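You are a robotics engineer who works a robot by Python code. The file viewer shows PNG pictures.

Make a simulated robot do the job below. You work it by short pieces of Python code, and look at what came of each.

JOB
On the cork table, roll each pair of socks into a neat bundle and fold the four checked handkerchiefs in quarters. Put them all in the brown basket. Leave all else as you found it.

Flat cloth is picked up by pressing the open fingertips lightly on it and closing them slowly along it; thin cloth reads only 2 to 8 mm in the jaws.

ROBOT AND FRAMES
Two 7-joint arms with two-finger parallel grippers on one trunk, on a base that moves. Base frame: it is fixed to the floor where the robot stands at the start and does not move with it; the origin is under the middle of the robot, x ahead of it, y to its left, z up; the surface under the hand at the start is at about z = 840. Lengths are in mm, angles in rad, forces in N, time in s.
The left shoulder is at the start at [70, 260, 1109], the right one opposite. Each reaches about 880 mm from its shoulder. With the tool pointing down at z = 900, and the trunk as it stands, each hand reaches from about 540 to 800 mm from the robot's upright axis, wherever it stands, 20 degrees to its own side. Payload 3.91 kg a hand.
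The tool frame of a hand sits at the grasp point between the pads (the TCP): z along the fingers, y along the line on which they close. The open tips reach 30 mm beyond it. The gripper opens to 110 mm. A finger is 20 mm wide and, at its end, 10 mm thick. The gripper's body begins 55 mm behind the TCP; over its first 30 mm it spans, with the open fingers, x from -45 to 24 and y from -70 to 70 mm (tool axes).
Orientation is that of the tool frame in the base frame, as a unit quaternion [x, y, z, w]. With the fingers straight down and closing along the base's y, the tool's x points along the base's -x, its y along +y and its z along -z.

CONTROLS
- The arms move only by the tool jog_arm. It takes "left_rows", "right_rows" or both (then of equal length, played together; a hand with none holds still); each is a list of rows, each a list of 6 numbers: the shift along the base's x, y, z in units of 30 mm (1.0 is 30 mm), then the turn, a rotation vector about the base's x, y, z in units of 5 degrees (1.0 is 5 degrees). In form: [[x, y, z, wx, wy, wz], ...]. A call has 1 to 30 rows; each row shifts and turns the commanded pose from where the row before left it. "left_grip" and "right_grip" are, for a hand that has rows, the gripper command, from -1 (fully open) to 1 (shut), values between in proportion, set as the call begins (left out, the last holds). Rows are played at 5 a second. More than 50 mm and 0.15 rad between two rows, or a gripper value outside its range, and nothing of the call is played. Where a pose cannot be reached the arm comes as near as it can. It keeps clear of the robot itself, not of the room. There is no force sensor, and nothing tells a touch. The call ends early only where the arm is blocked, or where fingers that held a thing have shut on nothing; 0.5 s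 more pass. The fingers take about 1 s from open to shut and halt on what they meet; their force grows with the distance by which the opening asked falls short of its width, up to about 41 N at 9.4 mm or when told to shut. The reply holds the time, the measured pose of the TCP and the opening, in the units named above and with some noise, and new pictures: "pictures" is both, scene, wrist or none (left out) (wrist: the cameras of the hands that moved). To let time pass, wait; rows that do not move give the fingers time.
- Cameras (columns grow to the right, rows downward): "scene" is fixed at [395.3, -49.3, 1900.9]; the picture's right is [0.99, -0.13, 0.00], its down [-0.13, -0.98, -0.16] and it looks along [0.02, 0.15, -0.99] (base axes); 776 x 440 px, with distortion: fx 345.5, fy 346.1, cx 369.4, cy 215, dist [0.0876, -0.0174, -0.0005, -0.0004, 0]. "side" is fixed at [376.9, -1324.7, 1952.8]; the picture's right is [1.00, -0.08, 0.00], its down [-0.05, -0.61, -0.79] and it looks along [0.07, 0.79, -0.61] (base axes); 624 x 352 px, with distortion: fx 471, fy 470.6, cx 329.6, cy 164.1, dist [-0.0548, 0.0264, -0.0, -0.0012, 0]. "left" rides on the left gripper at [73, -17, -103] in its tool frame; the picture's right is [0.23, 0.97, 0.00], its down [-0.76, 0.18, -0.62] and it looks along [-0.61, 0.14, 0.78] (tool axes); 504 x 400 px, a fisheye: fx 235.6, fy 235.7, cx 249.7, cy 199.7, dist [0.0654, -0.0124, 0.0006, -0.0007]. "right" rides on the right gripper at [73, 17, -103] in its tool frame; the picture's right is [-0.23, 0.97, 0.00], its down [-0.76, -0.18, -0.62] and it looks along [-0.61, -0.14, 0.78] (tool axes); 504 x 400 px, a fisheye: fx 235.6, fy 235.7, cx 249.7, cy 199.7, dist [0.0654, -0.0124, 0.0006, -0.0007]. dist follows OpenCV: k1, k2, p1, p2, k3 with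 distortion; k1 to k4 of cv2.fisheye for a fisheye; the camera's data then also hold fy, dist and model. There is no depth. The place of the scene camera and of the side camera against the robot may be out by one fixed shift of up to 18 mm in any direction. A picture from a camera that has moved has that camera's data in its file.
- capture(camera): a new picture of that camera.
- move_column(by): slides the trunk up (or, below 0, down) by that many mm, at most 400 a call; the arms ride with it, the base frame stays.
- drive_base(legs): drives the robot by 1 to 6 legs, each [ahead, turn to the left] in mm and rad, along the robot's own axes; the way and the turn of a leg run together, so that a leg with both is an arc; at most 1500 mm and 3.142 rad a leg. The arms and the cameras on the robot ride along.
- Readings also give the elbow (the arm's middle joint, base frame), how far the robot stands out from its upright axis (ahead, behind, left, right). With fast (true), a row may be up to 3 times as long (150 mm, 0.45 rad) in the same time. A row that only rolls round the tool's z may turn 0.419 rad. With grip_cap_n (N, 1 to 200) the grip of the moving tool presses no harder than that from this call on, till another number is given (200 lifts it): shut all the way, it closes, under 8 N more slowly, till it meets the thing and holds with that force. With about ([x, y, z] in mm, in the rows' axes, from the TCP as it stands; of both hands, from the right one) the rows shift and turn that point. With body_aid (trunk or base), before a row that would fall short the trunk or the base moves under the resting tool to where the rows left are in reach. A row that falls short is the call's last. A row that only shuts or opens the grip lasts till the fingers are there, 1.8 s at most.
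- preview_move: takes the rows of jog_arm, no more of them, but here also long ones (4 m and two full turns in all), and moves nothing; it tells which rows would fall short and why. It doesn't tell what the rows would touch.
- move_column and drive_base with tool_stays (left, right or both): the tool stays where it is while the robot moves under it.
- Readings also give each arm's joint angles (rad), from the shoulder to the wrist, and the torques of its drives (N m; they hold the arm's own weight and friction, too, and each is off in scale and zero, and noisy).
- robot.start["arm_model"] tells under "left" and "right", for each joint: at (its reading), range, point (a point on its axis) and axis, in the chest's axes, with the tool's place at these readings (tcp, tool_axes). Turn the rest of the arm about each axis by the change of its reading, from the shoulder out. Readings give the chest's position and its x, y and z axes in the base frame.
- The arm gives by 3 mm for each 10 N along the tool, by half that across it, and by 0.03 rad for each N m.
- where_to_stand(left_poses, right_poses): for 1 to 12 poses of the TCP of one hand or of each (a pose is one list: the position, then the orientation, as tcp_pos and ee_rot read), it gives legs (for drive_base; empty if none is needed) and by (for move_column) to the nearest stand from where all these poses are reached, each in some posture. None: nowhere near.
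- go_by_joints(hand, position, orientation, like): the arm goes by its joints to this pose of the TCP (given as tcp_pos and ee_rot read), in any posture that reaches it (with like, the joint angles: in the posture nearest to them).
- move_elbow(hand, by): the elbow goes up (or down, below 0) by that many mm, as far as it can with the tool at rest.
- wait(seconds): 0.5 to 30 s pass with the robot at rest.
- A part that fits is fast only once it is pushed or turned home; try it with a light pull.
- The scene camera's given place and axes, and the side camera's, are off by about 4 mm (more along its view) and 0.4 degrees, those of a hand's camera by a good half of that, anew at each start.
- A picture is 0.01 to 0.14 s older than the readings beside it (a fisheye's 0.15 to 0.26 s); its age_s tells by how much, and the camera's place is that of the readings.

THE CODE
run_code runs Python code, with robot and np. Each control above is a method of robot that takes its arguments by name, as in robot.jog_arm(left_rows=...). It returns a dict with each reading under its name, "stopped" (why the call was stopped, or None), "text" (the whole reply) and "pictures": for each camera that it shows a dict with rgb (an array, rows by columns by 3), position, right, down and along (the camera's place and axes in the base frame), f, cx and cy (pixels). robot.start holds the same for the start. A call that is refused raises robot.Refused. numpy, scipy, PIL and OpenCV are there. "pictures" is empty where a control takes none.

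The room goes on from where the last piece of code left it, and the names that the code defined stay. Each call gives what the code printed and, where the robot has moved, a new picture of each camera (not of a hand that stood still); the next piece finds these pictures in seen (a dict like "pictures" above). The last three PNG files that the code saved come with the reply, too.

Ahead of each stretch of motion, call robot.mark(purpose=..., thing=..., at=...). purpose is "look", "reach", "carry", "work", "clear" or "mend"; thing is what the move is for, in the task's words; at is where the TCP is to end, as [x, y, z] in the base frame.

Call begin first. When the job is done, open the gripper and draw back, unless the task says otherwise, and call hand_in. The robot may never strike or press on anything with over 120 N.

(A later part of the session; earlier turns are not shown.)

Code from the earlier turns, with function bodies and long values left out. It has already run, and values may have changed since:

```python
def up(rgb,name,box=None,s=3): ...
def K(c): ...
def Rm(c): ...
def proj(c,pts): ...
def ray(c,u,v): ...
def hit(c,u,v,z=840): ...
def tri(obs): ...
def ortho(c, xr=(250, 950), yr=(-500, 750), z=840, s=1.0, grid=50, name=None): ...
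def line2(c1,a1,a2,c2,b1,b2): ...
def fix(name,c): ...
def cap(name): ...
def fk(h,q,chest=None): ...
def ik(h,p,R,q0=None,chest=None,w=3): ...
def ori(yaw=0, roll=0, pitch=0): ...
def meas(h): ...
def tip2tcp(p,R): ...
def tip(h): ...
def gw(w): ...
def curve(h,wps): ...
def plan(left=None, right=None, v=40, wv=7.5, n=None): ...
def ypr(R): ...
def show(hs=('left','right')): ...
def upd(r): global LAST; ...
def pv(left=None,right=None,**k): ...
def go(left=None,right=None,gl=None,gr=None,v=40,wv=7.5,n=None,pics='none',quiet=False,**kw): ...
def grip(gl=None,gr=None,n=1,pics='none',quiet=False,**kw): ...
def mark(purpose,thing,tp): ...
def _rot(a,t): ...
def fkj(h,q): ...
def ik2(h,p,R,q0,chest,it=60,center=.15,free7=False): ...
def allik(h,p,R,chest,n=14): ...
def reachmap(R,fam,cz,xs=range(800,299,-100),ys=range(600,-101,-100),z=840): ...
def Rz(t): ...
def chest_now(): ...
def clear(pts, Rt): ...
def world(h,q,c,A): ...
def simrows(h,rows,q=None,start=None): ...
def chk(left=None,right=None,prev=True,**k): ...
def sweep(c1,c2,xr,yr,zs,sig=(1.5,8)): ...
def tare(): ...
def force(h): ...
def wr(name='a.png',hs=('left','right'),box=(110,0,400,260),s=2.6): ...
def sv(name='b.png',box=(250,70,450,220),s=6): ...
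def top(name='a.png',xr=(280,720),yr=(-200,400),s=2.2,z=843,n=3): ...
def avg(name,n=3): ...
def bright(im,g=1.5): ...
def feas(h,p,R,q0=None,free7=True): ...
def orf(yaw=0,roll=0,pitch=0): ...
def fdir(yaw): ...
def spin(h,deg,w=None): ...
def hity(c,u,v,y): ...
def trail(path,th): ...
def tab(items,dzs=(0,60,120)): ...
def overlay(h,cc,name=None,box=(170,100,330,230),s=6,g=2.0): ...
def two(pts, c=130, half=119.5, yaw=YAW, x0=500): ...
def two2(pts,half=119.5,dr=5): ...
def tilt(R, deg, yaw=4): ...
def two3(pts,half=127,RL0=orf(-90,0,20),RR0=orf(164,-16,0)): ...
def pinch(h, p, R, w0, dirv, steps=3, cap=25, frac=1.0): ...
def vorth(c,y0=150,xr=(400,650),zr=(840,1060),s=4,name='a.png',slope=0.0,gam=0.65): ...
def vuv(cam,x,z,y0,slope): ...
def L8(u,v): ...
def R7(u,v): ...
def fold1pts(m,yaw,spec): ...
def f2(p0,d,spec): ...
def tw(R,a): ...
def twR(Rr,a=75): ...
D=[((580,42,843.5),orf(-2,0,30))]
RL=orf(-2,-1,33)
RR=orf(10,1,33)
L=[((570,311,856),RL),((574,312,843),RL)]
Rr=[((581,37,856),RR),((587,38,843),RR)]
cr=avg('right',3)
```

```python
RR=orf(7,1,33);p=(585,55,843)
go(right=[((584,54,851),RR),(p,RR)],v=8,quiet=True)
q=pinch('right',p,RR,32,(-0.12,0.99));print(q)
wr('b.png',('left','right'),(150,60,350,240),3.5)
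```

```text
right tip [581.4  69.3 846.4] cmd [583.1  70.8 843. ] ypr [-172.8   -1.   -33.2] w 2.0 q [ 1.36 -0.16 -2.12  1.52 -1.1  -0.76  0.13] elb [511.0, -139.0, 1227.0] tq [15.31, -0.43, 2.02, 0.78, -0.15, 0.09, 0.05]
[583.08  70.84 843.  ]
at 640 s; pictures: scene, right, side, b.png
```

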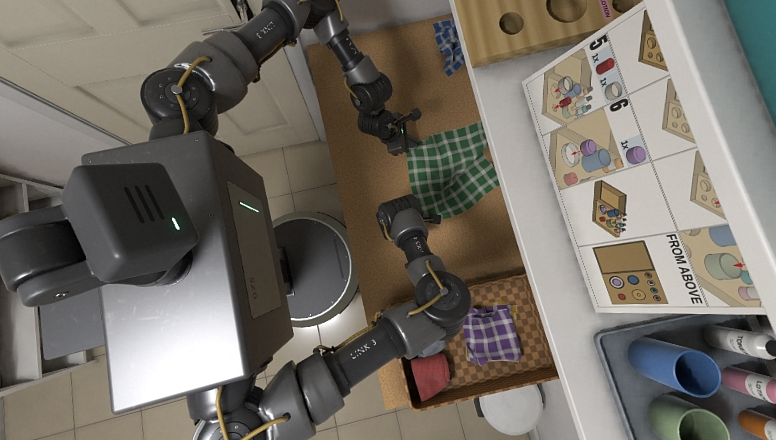

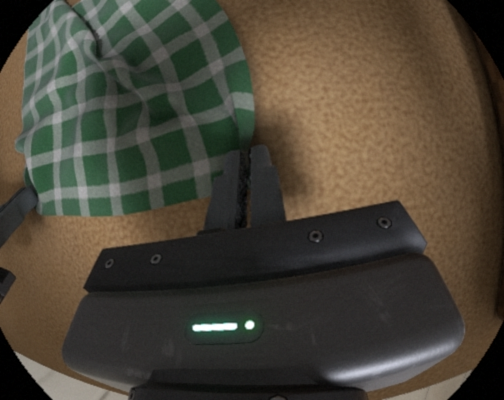

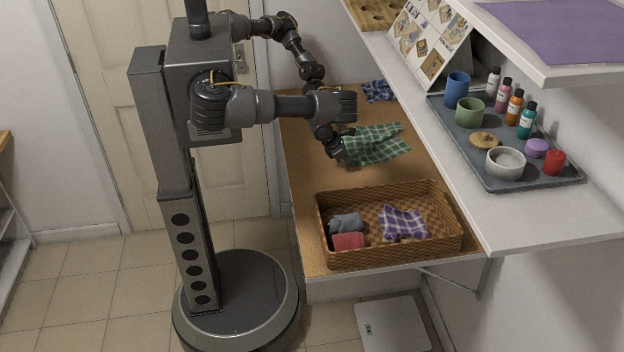

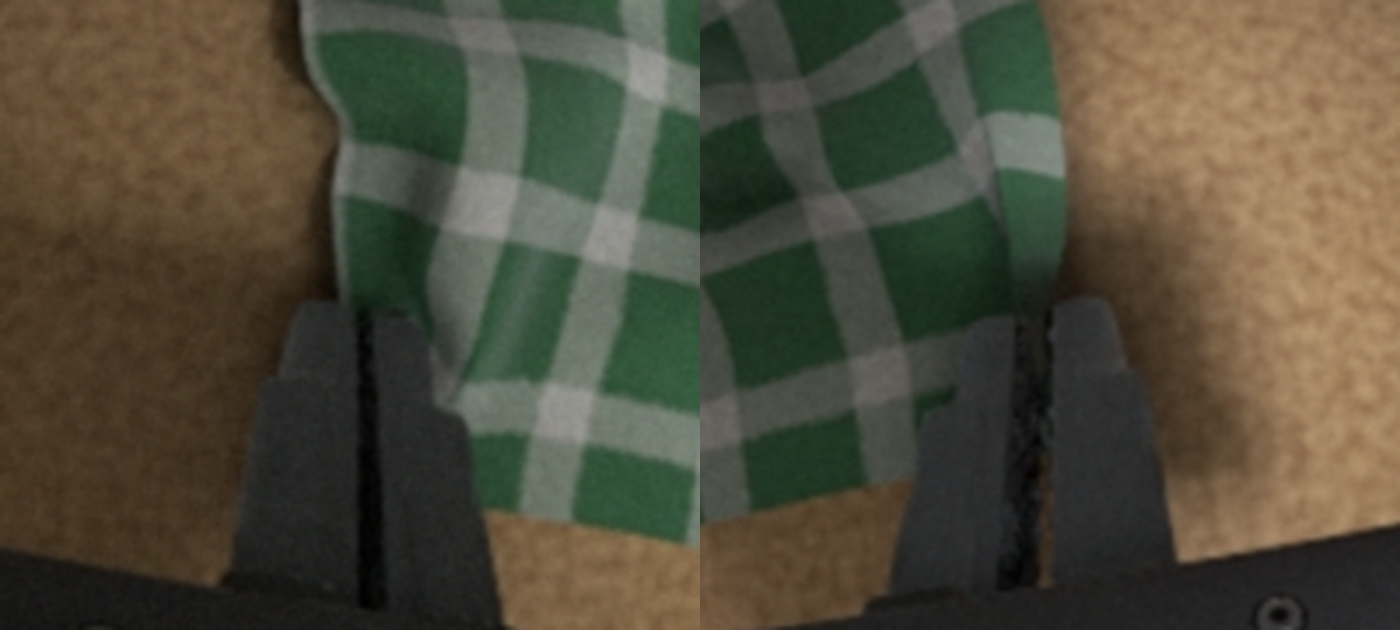

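```python
L,Rr=two2([(572,186,875,2.5,32,2),(545,168,950,3.5,24,7),(500,143,1050,4.5,11,12),(462,130,1135,4.8,-4,14)],half=121.5,dr=2)
if chk(left=L,right=Rr,v=26):
    mark('work','green checked handkerchief',(462,130,1135))
    go(left=L,right=Rr,v=26)
    wr('a.png',('left','right'),(60,0,460,300),1.9)
    sv('b.png',(250,50,410,200),6)
    top('c.png',(380,640),(-60,400),2.2)
```

```text
sim left 14 rows err 0 margin 0.22 shelf 59 wall 80 q [ 1.98  0.8  -1.75  2.23 -1.24  0.4  -0.1 ] elb [ 343.  533. 1429.]
 sim right 14 rows err 0 margin 0.23 shelf 55 wall 557 q [ 1.92  0.3  -1.66  2.1  -1.11  0.28  0.33] elb [ 519. -308. 1443.]
left tip [ 451.8  251.6 1133.2] cmd [ 451.8  251.1 1135. ] ypr [-175.3   14.2    4.1] w 1.7 q [ 1.98  0.81 -1.75  2.24 -1.24  0.39 -0.1 ] elb [345.0, 534.0, 1428.0] tq [17.15, -1.49, 7.26, -1.04, 0.41, -0.12, -0.01]
right tip [ 470.8    8.  1136. ] cmd [ 472.2    8.9 1135. ] ypr [-174.7  -16.2    3.5] w 2.0 q [ 1.87  0.31 -1.58  2.12 -1.19  0.26  0.33] elb [525.0, -309.0, 1429.0] tq [15.49, 1.93, 3.58, -2.69, 0.07, 0.14, 0.04]
at 646 s; pictures: scene, right, left, side, a.png, b.png, c.png
```

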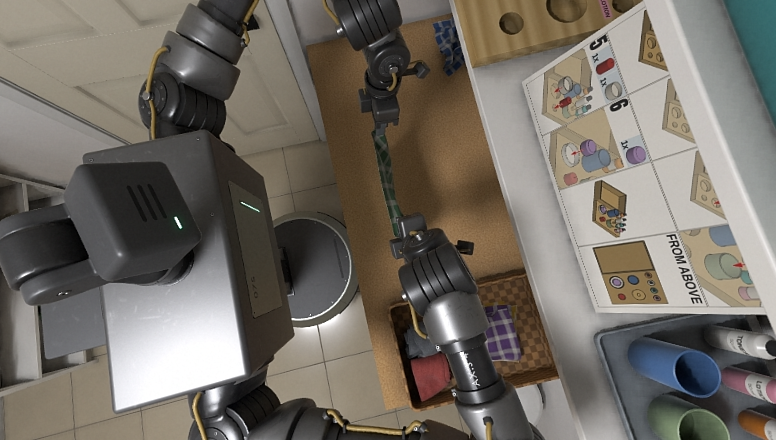

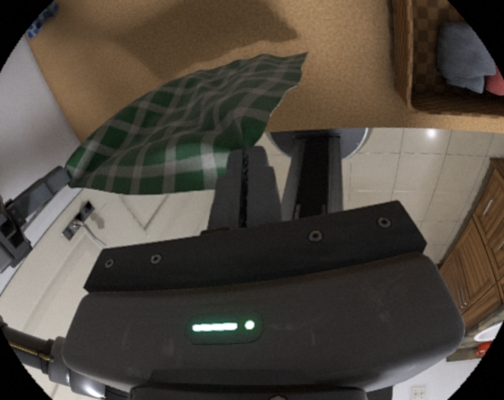

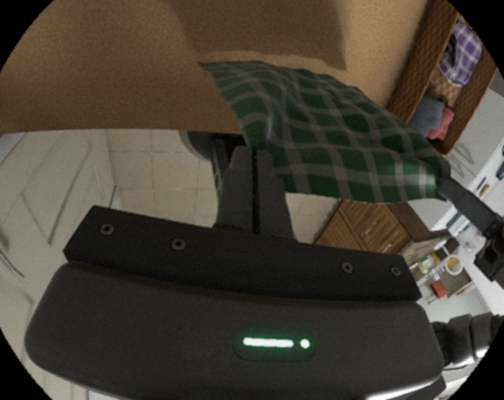

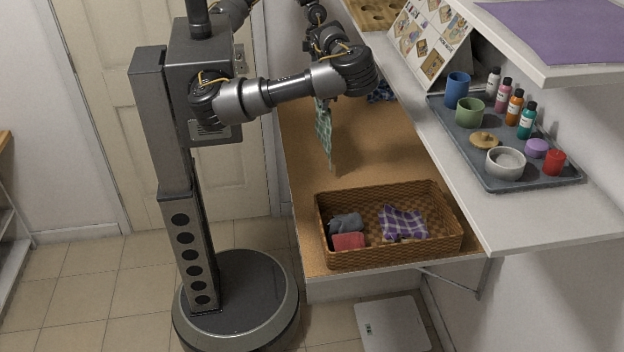

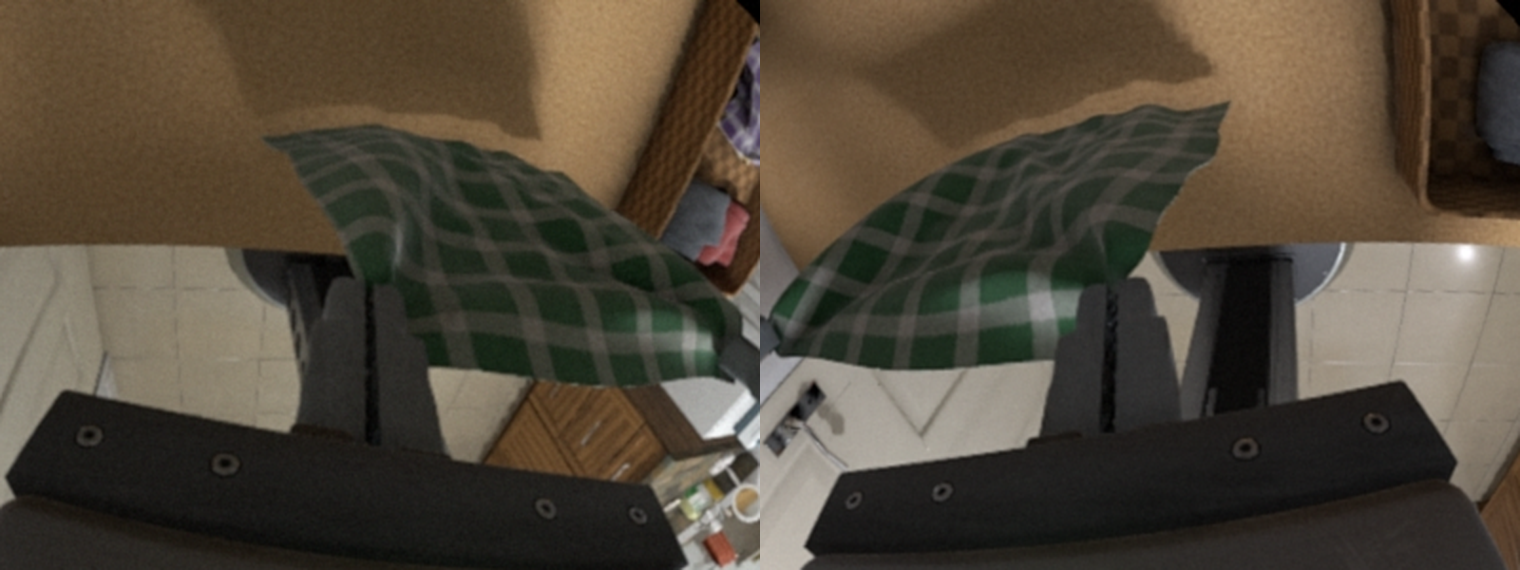

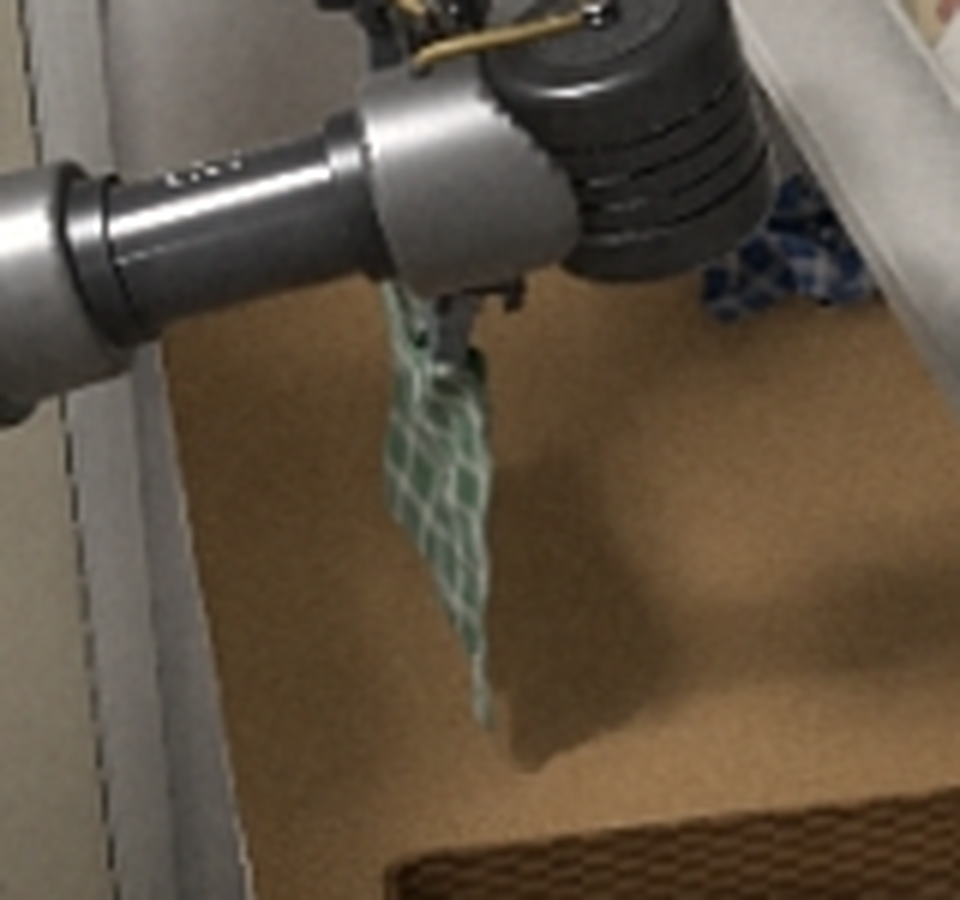

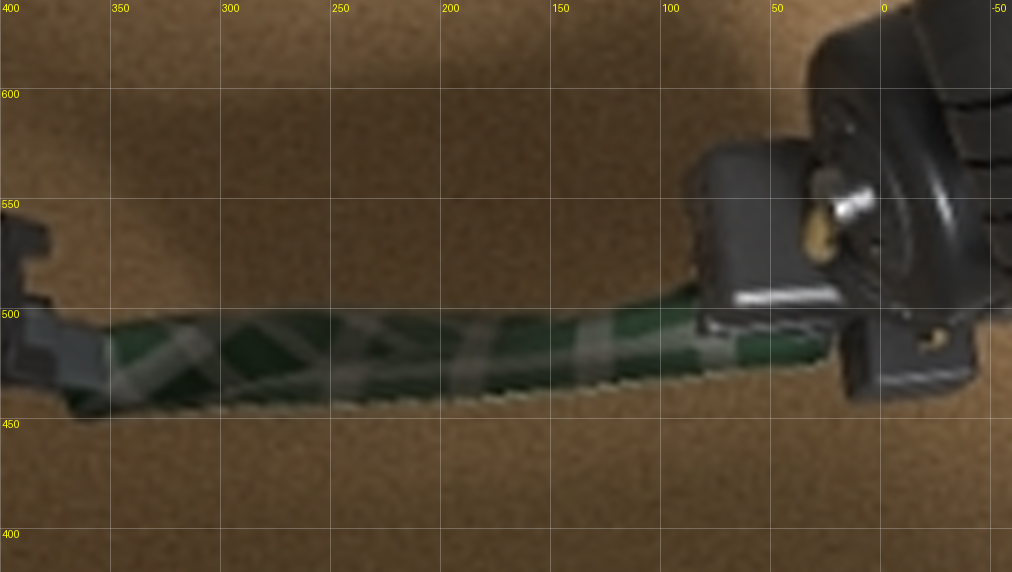

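```python
L,Rr=two([(461,1117,-4,14),(494,1093,3,14),(538,1057,12,12)],half=121.5,c=132)
if chk(left=L,right=Rr,v=18):
    mark('work','green checked handkerchief',(510,125,850))
    go(left=L,right=Rr,v=18)
    top('a.png',(380,660),(-80,330),2.6)
    cl=avg('left',3);cr=avg('right',3)
    ortho(cl,(420,620),(160,330),841,4,name='b.png');ortho(cr,(440,640),(-70,100),841,4,name='c.png')
```

```text
sim left 8 rows err 0 margin 0.24 shelf 40 wall 85 q [ 1.85  0.75 -1.9   2.18 -1.1  -0.08 -0.17] elb [ 372.  522. 1391.]
 sim right 8 rows err 0 margin 0.30 shelf 40 wall 630 q [ 1.81  0.24 -1.83  2.03 -1.11 -0.14  0.26] elb [ 535. -282. 1401.]
left tip [ 527.3  257.1 1055.5] cmd [ 527.7  256.3 1057. ] ypr [-175.5   12.   -12.1] w 1.7 q [ 1.78  0.77 -1.81  2.17 -1.17 -0.09 -0.18] elb [371.0, 525.0, 1375.0] tq [20.09, -0.5, 7.85, 0.46, 0.44, -0.27, 0.01]
right tip [ 546.2   12.8 1058.1] cmd [ 548.    14.1 1057. ] ypr [-174.8  -14.1  -12.1] w 2.0 q [ 1.76  0.25 -1.75  2.04 -1.18 -0.16  0.24] elb [538.0, -287.0, 1385.0] tq [16.78, 1.9, 3.39, -1.17, 0.03, 0.03, 0.1]
at 649 s; pictures: scene, right, left, side, a.png, b.png, c.png
```

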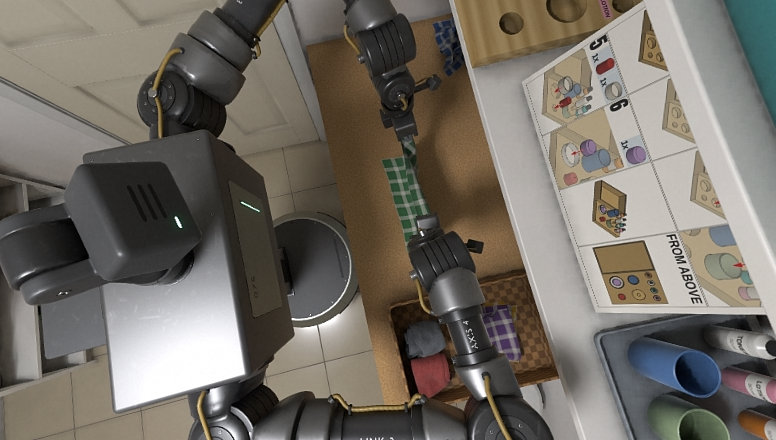

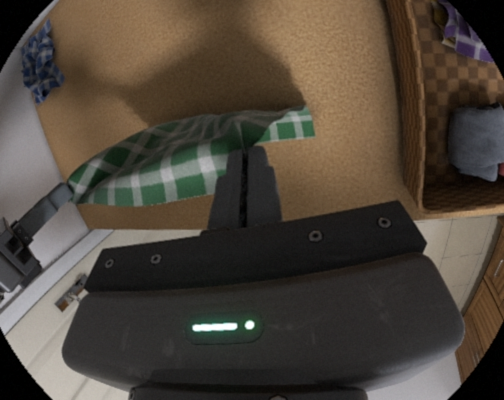

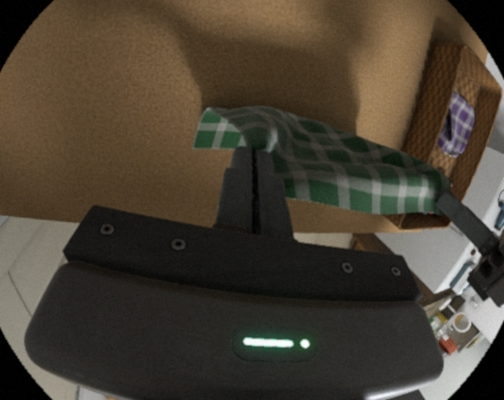

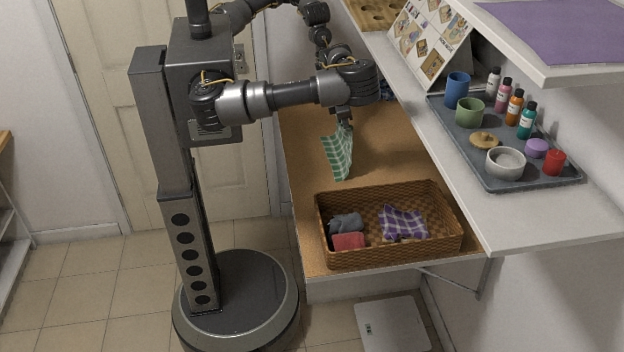

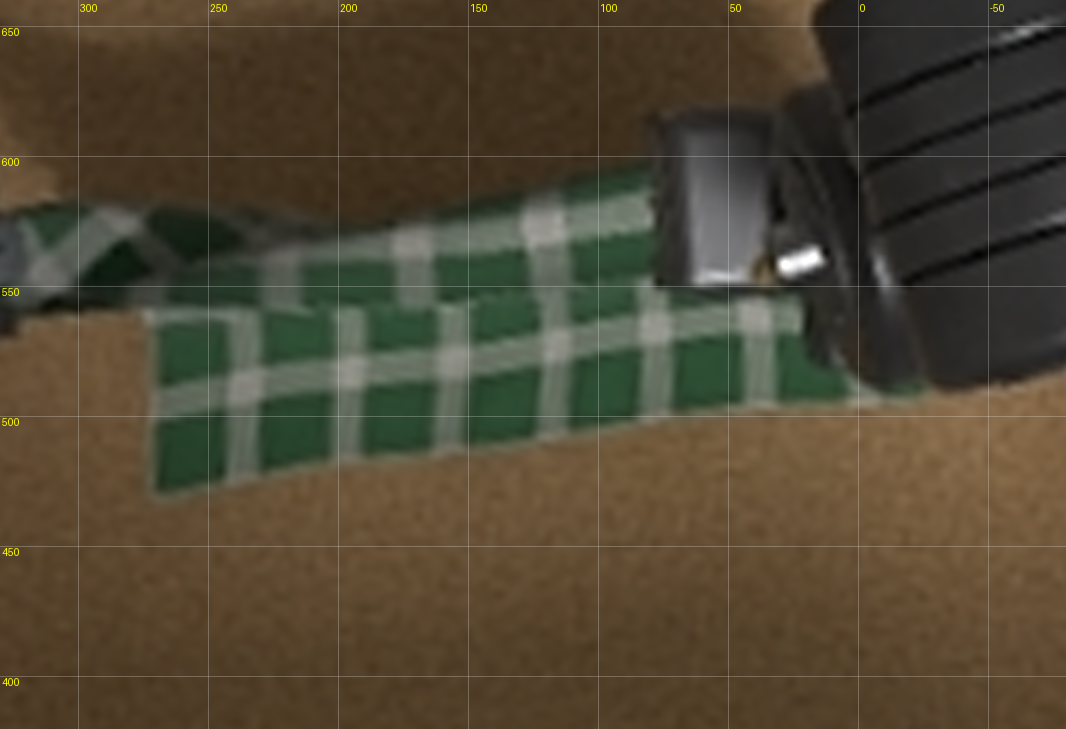

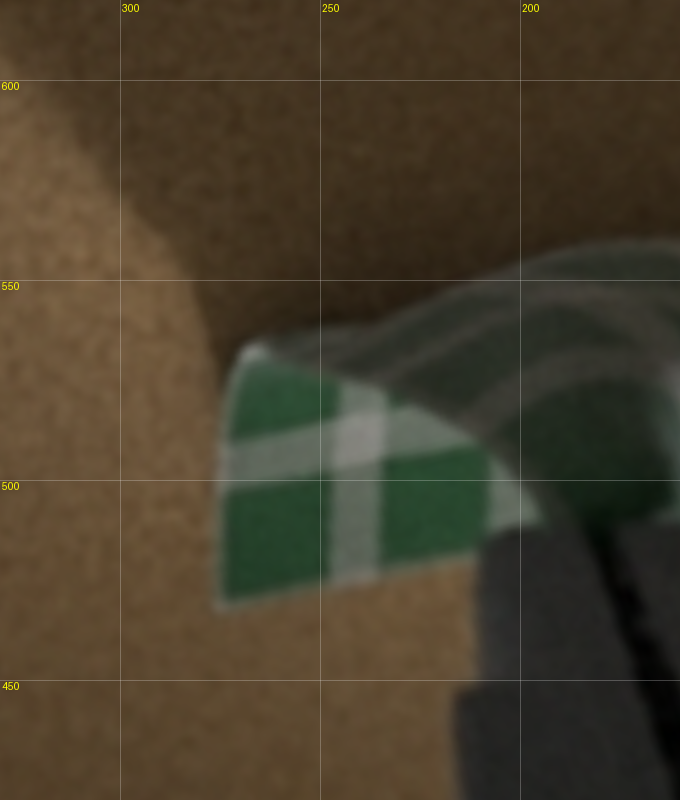

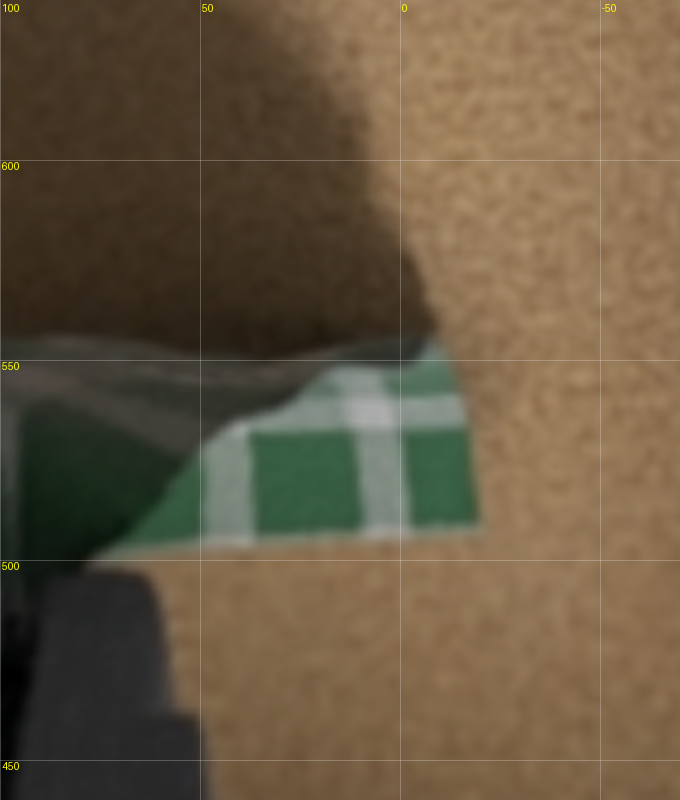

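```python
spec=[(108,3,1007,6.5,21,10),(152,4,962,None,28,9),(135,4,935,None,28,8),(80,4,900,None,27,7),(30,4,868,None,26,7)]
pts=fold1pts((490,128),7.7,spec)
L,Rr=two2(pts,half=122)
if chk(left=L,right=Rr,v=20):
    go(left=L,right=Rr,v=20)
    top('a.png',(420,700),(-80,330),2.6)
    cl=avg('left',3);cr=avg('right',3)
    ortho(cl,(420,680),(120,330),841,4,name='b.png');ortho(cr,(440,700),(-70,140),841,4,name='c.png')
```

```text
sim left 17 rows err 0 margin 0.31 shelf 41 wall 98 q [ 1.32  0.69 -2.01  2.12 -0.85 -0.88 -0.33] elb [ 381.  505. 1230.]
 sim right 17 rows err 0 margin 0.31 shelf 39 wall 621 q [ 1.37  0.15 -2.03  1.9  -0.98 -0.82  0.08] elb [ 533. -250. 1230.]
left tip [502.1 257.4 866.3] cmd [502.8 256.9 868. ] ypr [-172.3    6.9  -26.1] w 1.7 q [ 1.32  0.69 -2.02  2.12 -0.84 -0.89 -0.33] elb [383.0, 504.0, 1231.0] tq [18.7, 2.24, 6.95, 3.29, 0.34, -0.48, 0.05]
right tip [533.7  14.2 870. ] cmd [535.5  15.1 868. ] ypr [-171.9  -12.2  -26.4] w 2.0 q [ 1.36  0.15 -2.03  1.92 -0.98 -0.83  0.08] elb [533.0, -253.0, 1229.0] tq [16.49, 0.15, 3.23, 2.03, -0.08, -0.12, 0.04]
at 653 s; pictures: scene, right, left, side, a.png, b.png, c.png
```

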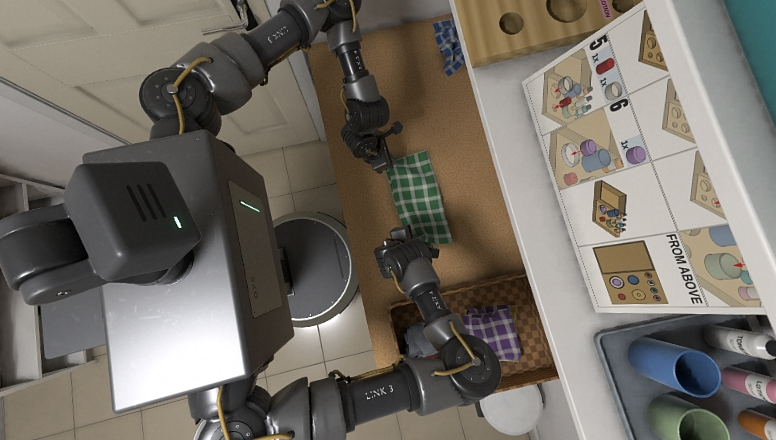

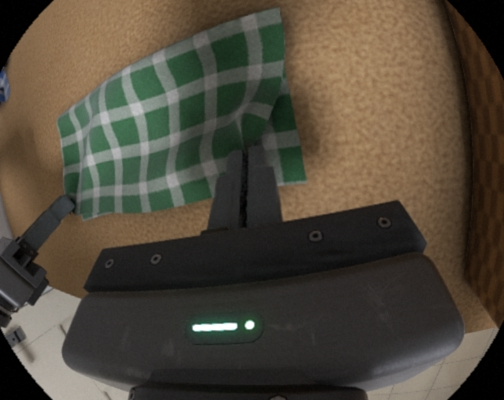

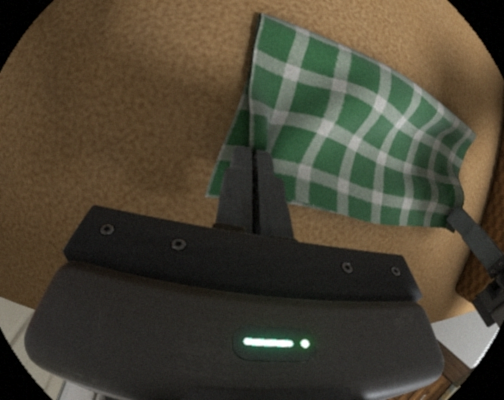

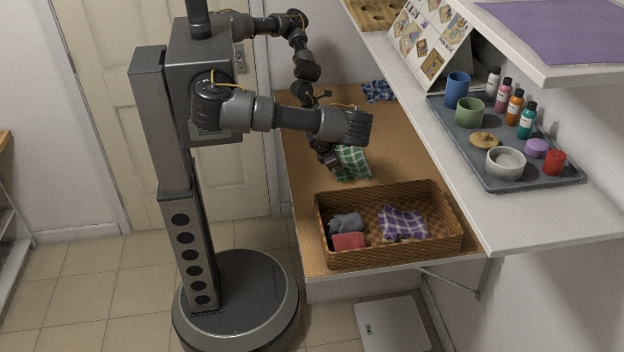

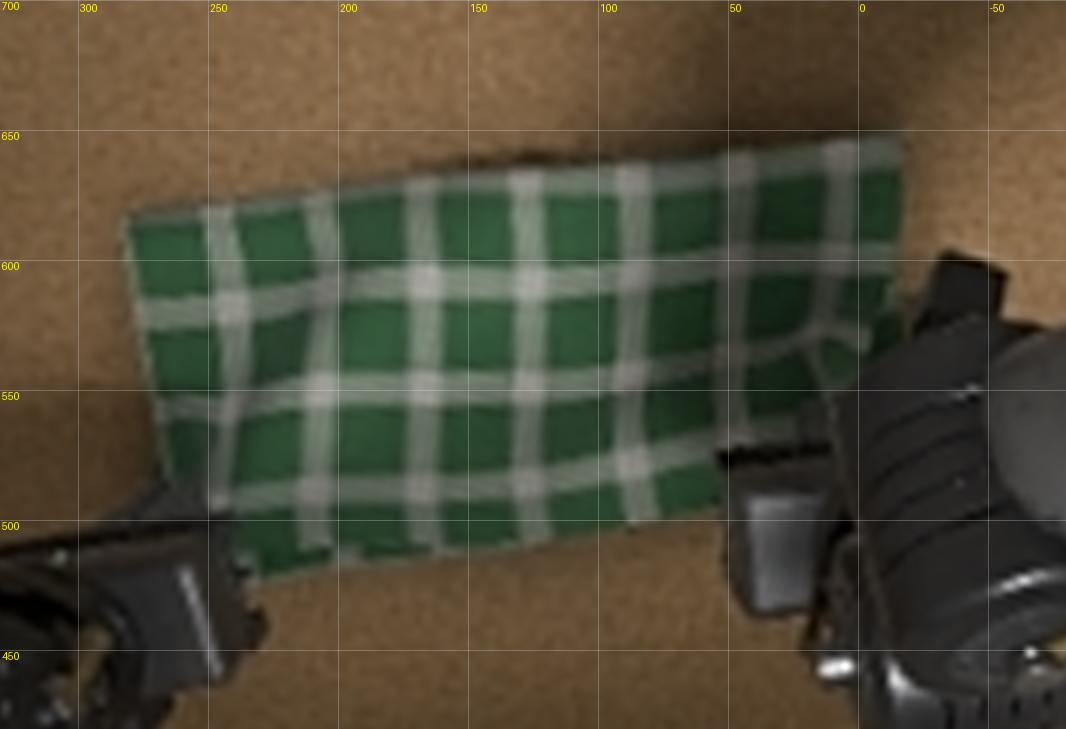

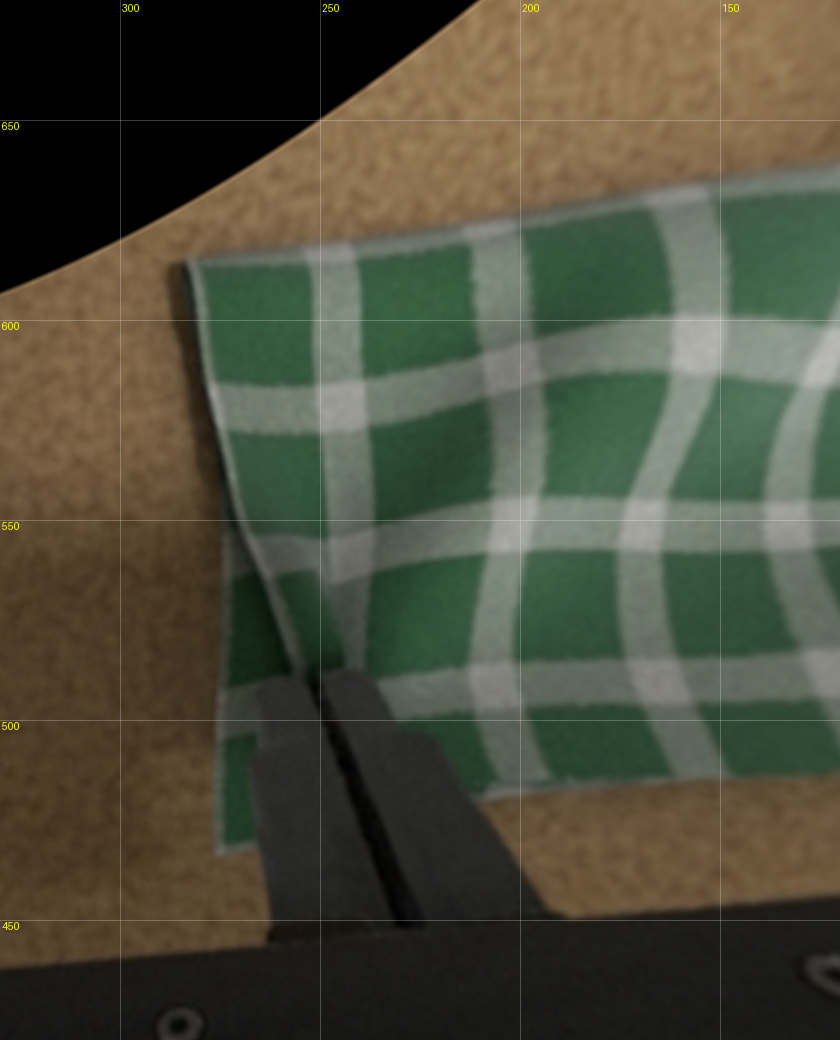

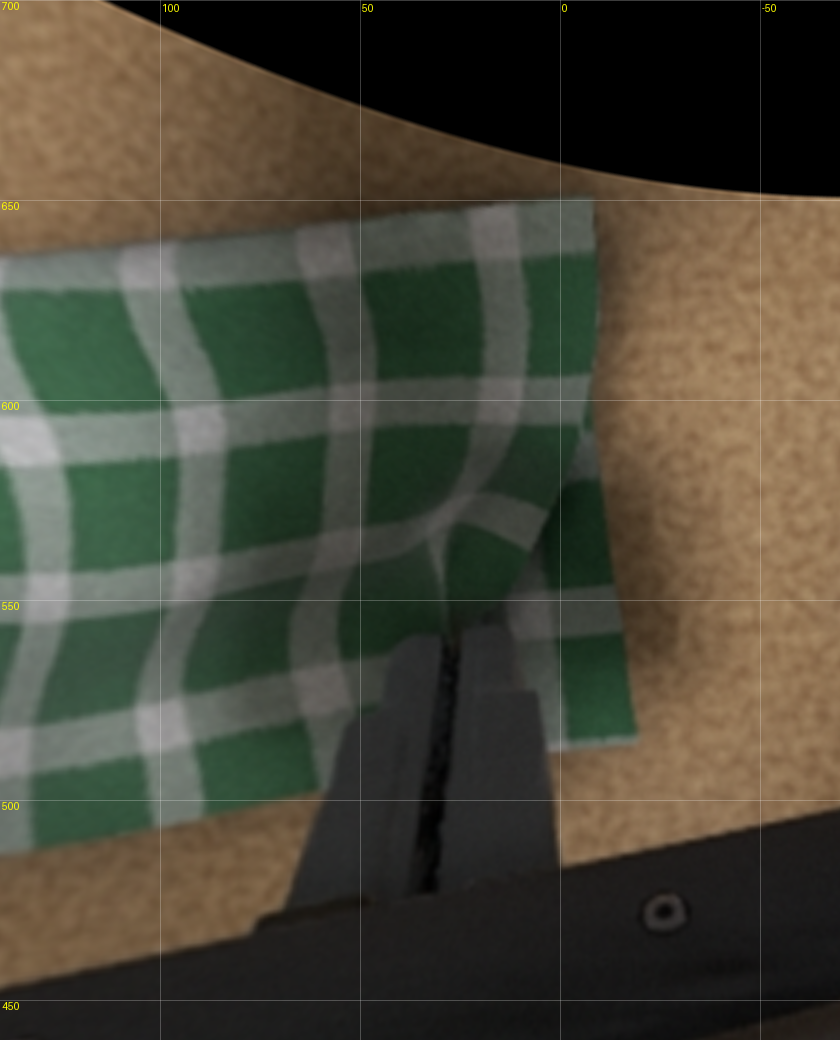

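```python
RL=orf(7.7,-7,26);RR=orf(7.7,10,26)
go(left=[((496,254,850.5),RL)],right=[((532,11,850),RR)],v=8,quiet=True)
mark('clear','green checked handkerchief',(490,285,900))
try: grip(gl=16,gr=16,quiet=True)
except Exception as e: print(e)
L=[((493,272,859),RL),((491,288,872),orf(7.7,-7,24)),((492,284,915),orf(7,-6,20))]
Rr=[((534,-8,859),RR),((537,-26,873),orf(7.7,10,26)),((550,-50,930),orf(6,12,27))]
if chk(left=L,right=Rr,v=14):
    go(left=L,right=Rr,v=14)
    top('a.png',(420,700),(-80,330),2.6)
    wr('b.png',('left','right'),(60,0,460,300),1.9)
```

```text
sim left 9 rows err 0 margin 0.30 shelf 145 wall 84 q [ 1.48  0.76 -1.99  2.21 -1.02 -0.66 -0.23] elb [ 374.  526. 1280.]
 sim right 9 rows err 0 margin 0.38 shelf 63 wall 632 q [ 1.51  0.31 -2.01  2.13 -1.08 -0.79  0.19] elb [ 539. -312. 1283.]
left tip [491.5 285.2 914.2] cmd [492. 284. 915.] ypr [-173.2    6.2  -20.2] w 15.7 q [ 1.48  0.77 -2.    2.21 -1.   -0.67 -0.24] elb [372.0, 528.0, 1280.0] tq [18.44, 0.97, 7.27, 2.15, 0.3, -0.42, 0.08]
right tip [548.7 -51.2 932.1] cmd [550. -50. 930.] ypr [-173.8  -12.   -27.1] w 16.0 q [ 1.52  0.31 -2.01  2.14 -1.08 -0.79  0.19] elb [539.0, -313.0, 1286.0] tq [16.33, 1.03, 2.78, 1.34, -0.21, -0.13, -0.04]
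at 657 s; pictures: scene, right, left, side, a.png, b.png
```

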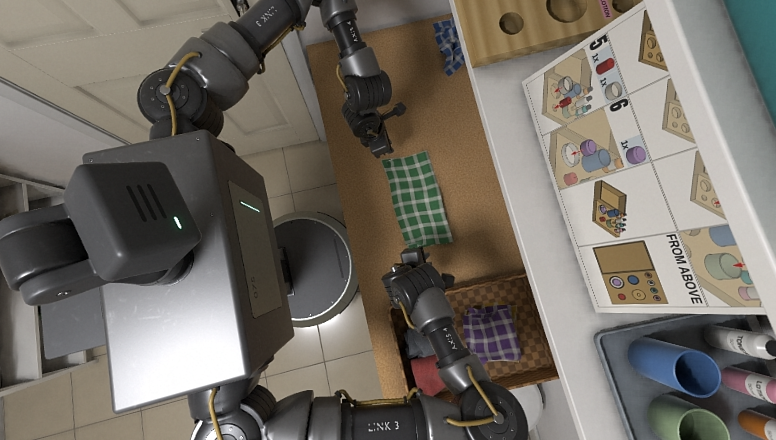

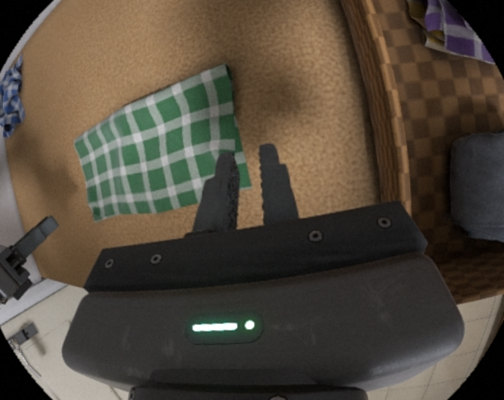

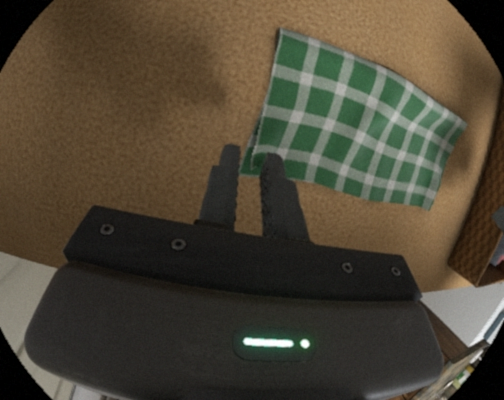

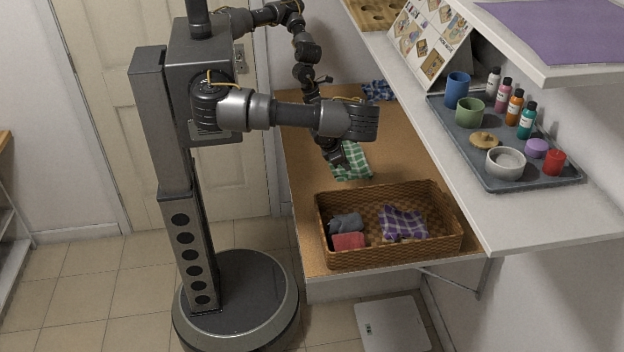

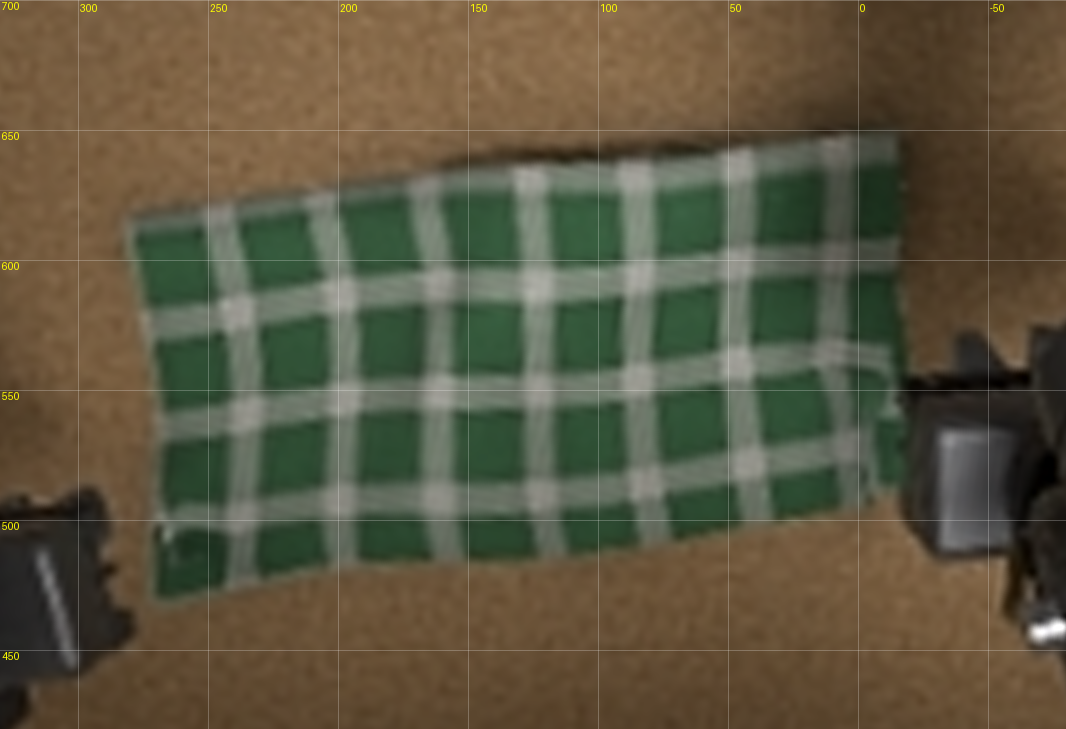

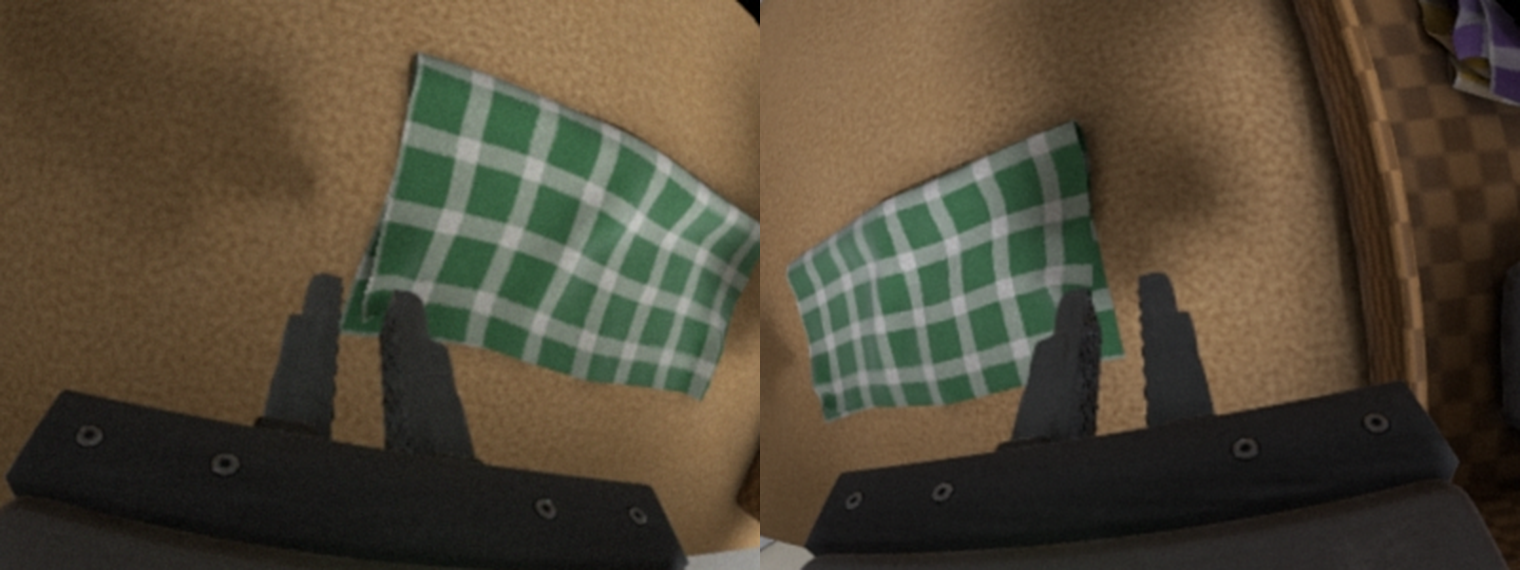

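```python
show()
top('t.png',(380,980),(-450,760),1.2)
```

```text
left tip [491.5 285.2 914.2] cmd [492. 284. 915.] ypr [-173.2    6.2  -20.2] w 15.7 q [ 1.48  0.77 -2.    2.21 -1.   -0.67 -0.24] elb [372.0, 528.0, 1280.0] tq [18.44, 0.97, 7.27, 2.15, 0.3, -0.42, 0.08]
right tip [548.7 -51.2 932.1] cmd [550. -50. 930.] ypr [-173.8  -12.   -27.1] w 16.0 q [ 1.52  0.31 -2.01  2.14 -1.08 -0.79  0.19] elb [539.0, -313.0, 1286.0] tq [16.33, 1.03, 2.78, 1.34, -0.21, -0.13, -0.04]
at 657 s; pictures: t.png
```

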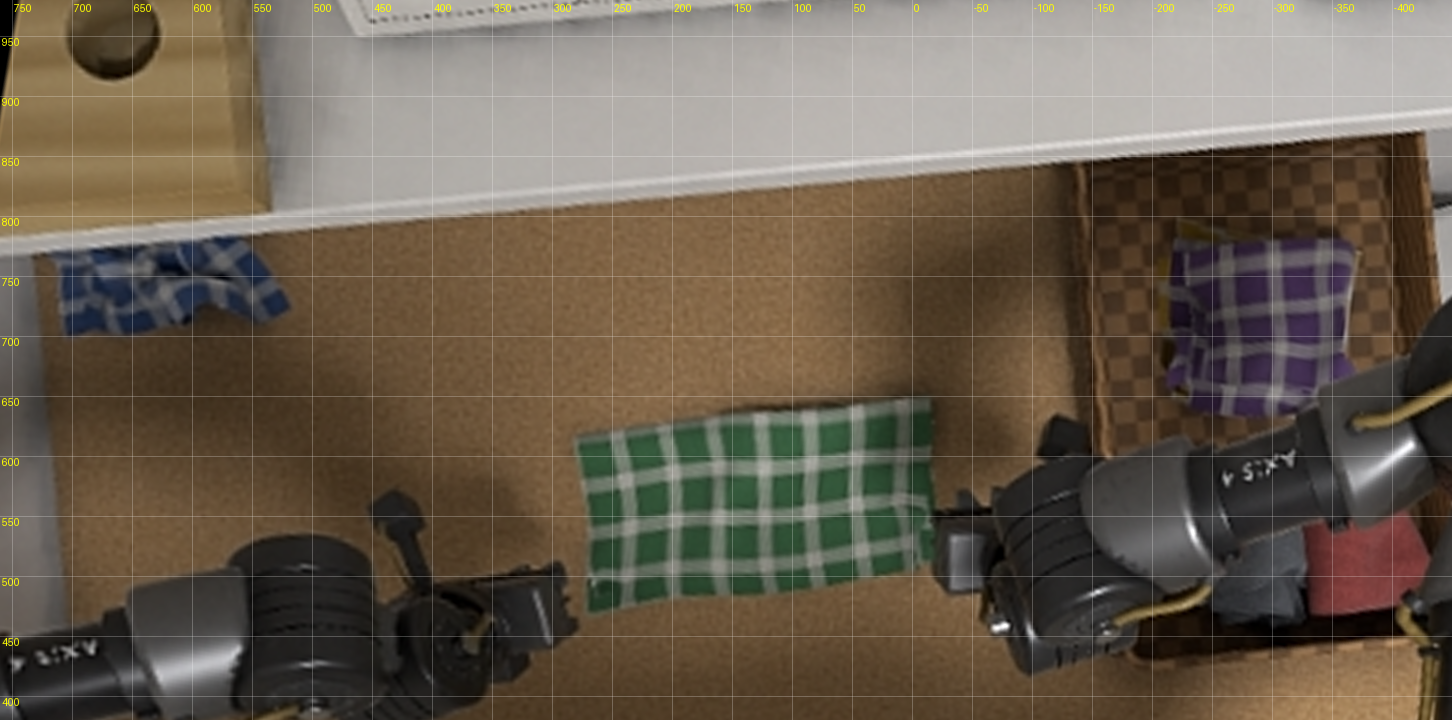

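```python
RV=orf(5,2.5,0)
L=[((535,140,925),orf(6,-1,9)),((575,4,872),RV)]
Rr=[((580,-120,968),orf(2,15,28)),((595,-148,985),orf(0,16,28))]
if chk(left=L,right=Rr,v=32):
    mark('reach','green handkerchief',(575,4,872))
    go(left=L,right=Rr,gl=42,v=32)
c=avg('left');ortho(c,(480,680),(-80,120),842,5,grid=20,name='a.png')
cc=top('b.png',(440,720),(-120,330),3)
```

```text
sim left 11 rows err 0 margin 0.17 shelf 56 wall 118 q [ 1.46 -0.23 -2.04  1.14 -1.16  0.08 -0.18] elb [ 478.  181. 1267.]
 sim right 11 rows err 0 margin 0.29 shelf 66 wall 701 q [ 1.62  0.68 -1.97  2.22 -0.95 -0.68 -0.03] elb [ 497. -444. 1322.]
left tip [573.8   4.3 870.7] cmd [575.   4. 872.] ypr [-1.75e+02 -2.50e+00  1.00e-01] w 41.7 q [ 1.44 -0.22 -2.    1.13 -1.2   0.04 -0.2 ] elb [478.0, 184.0, 1259.0] tq [23.79, -0.44, 6.97, 0.17, 0.01, -0.23, 0.1]
right tip [ 593.3 -148.9  986.2] cmd [ 595. -148.  985.] ypr [-179.8  -16.1  -28.2] w 16.0 q [ 1.61  0.69 -1.95  2.23 -0.97 -0.69 -0.03] elb [495.0, -447.0, 1319.0] tq [15.14, 0.88, 2.96, 0.57, 0.14, -0.21, 0.03]
at 660 s; pictures: scene, right, left, side, a.png, b.png
```

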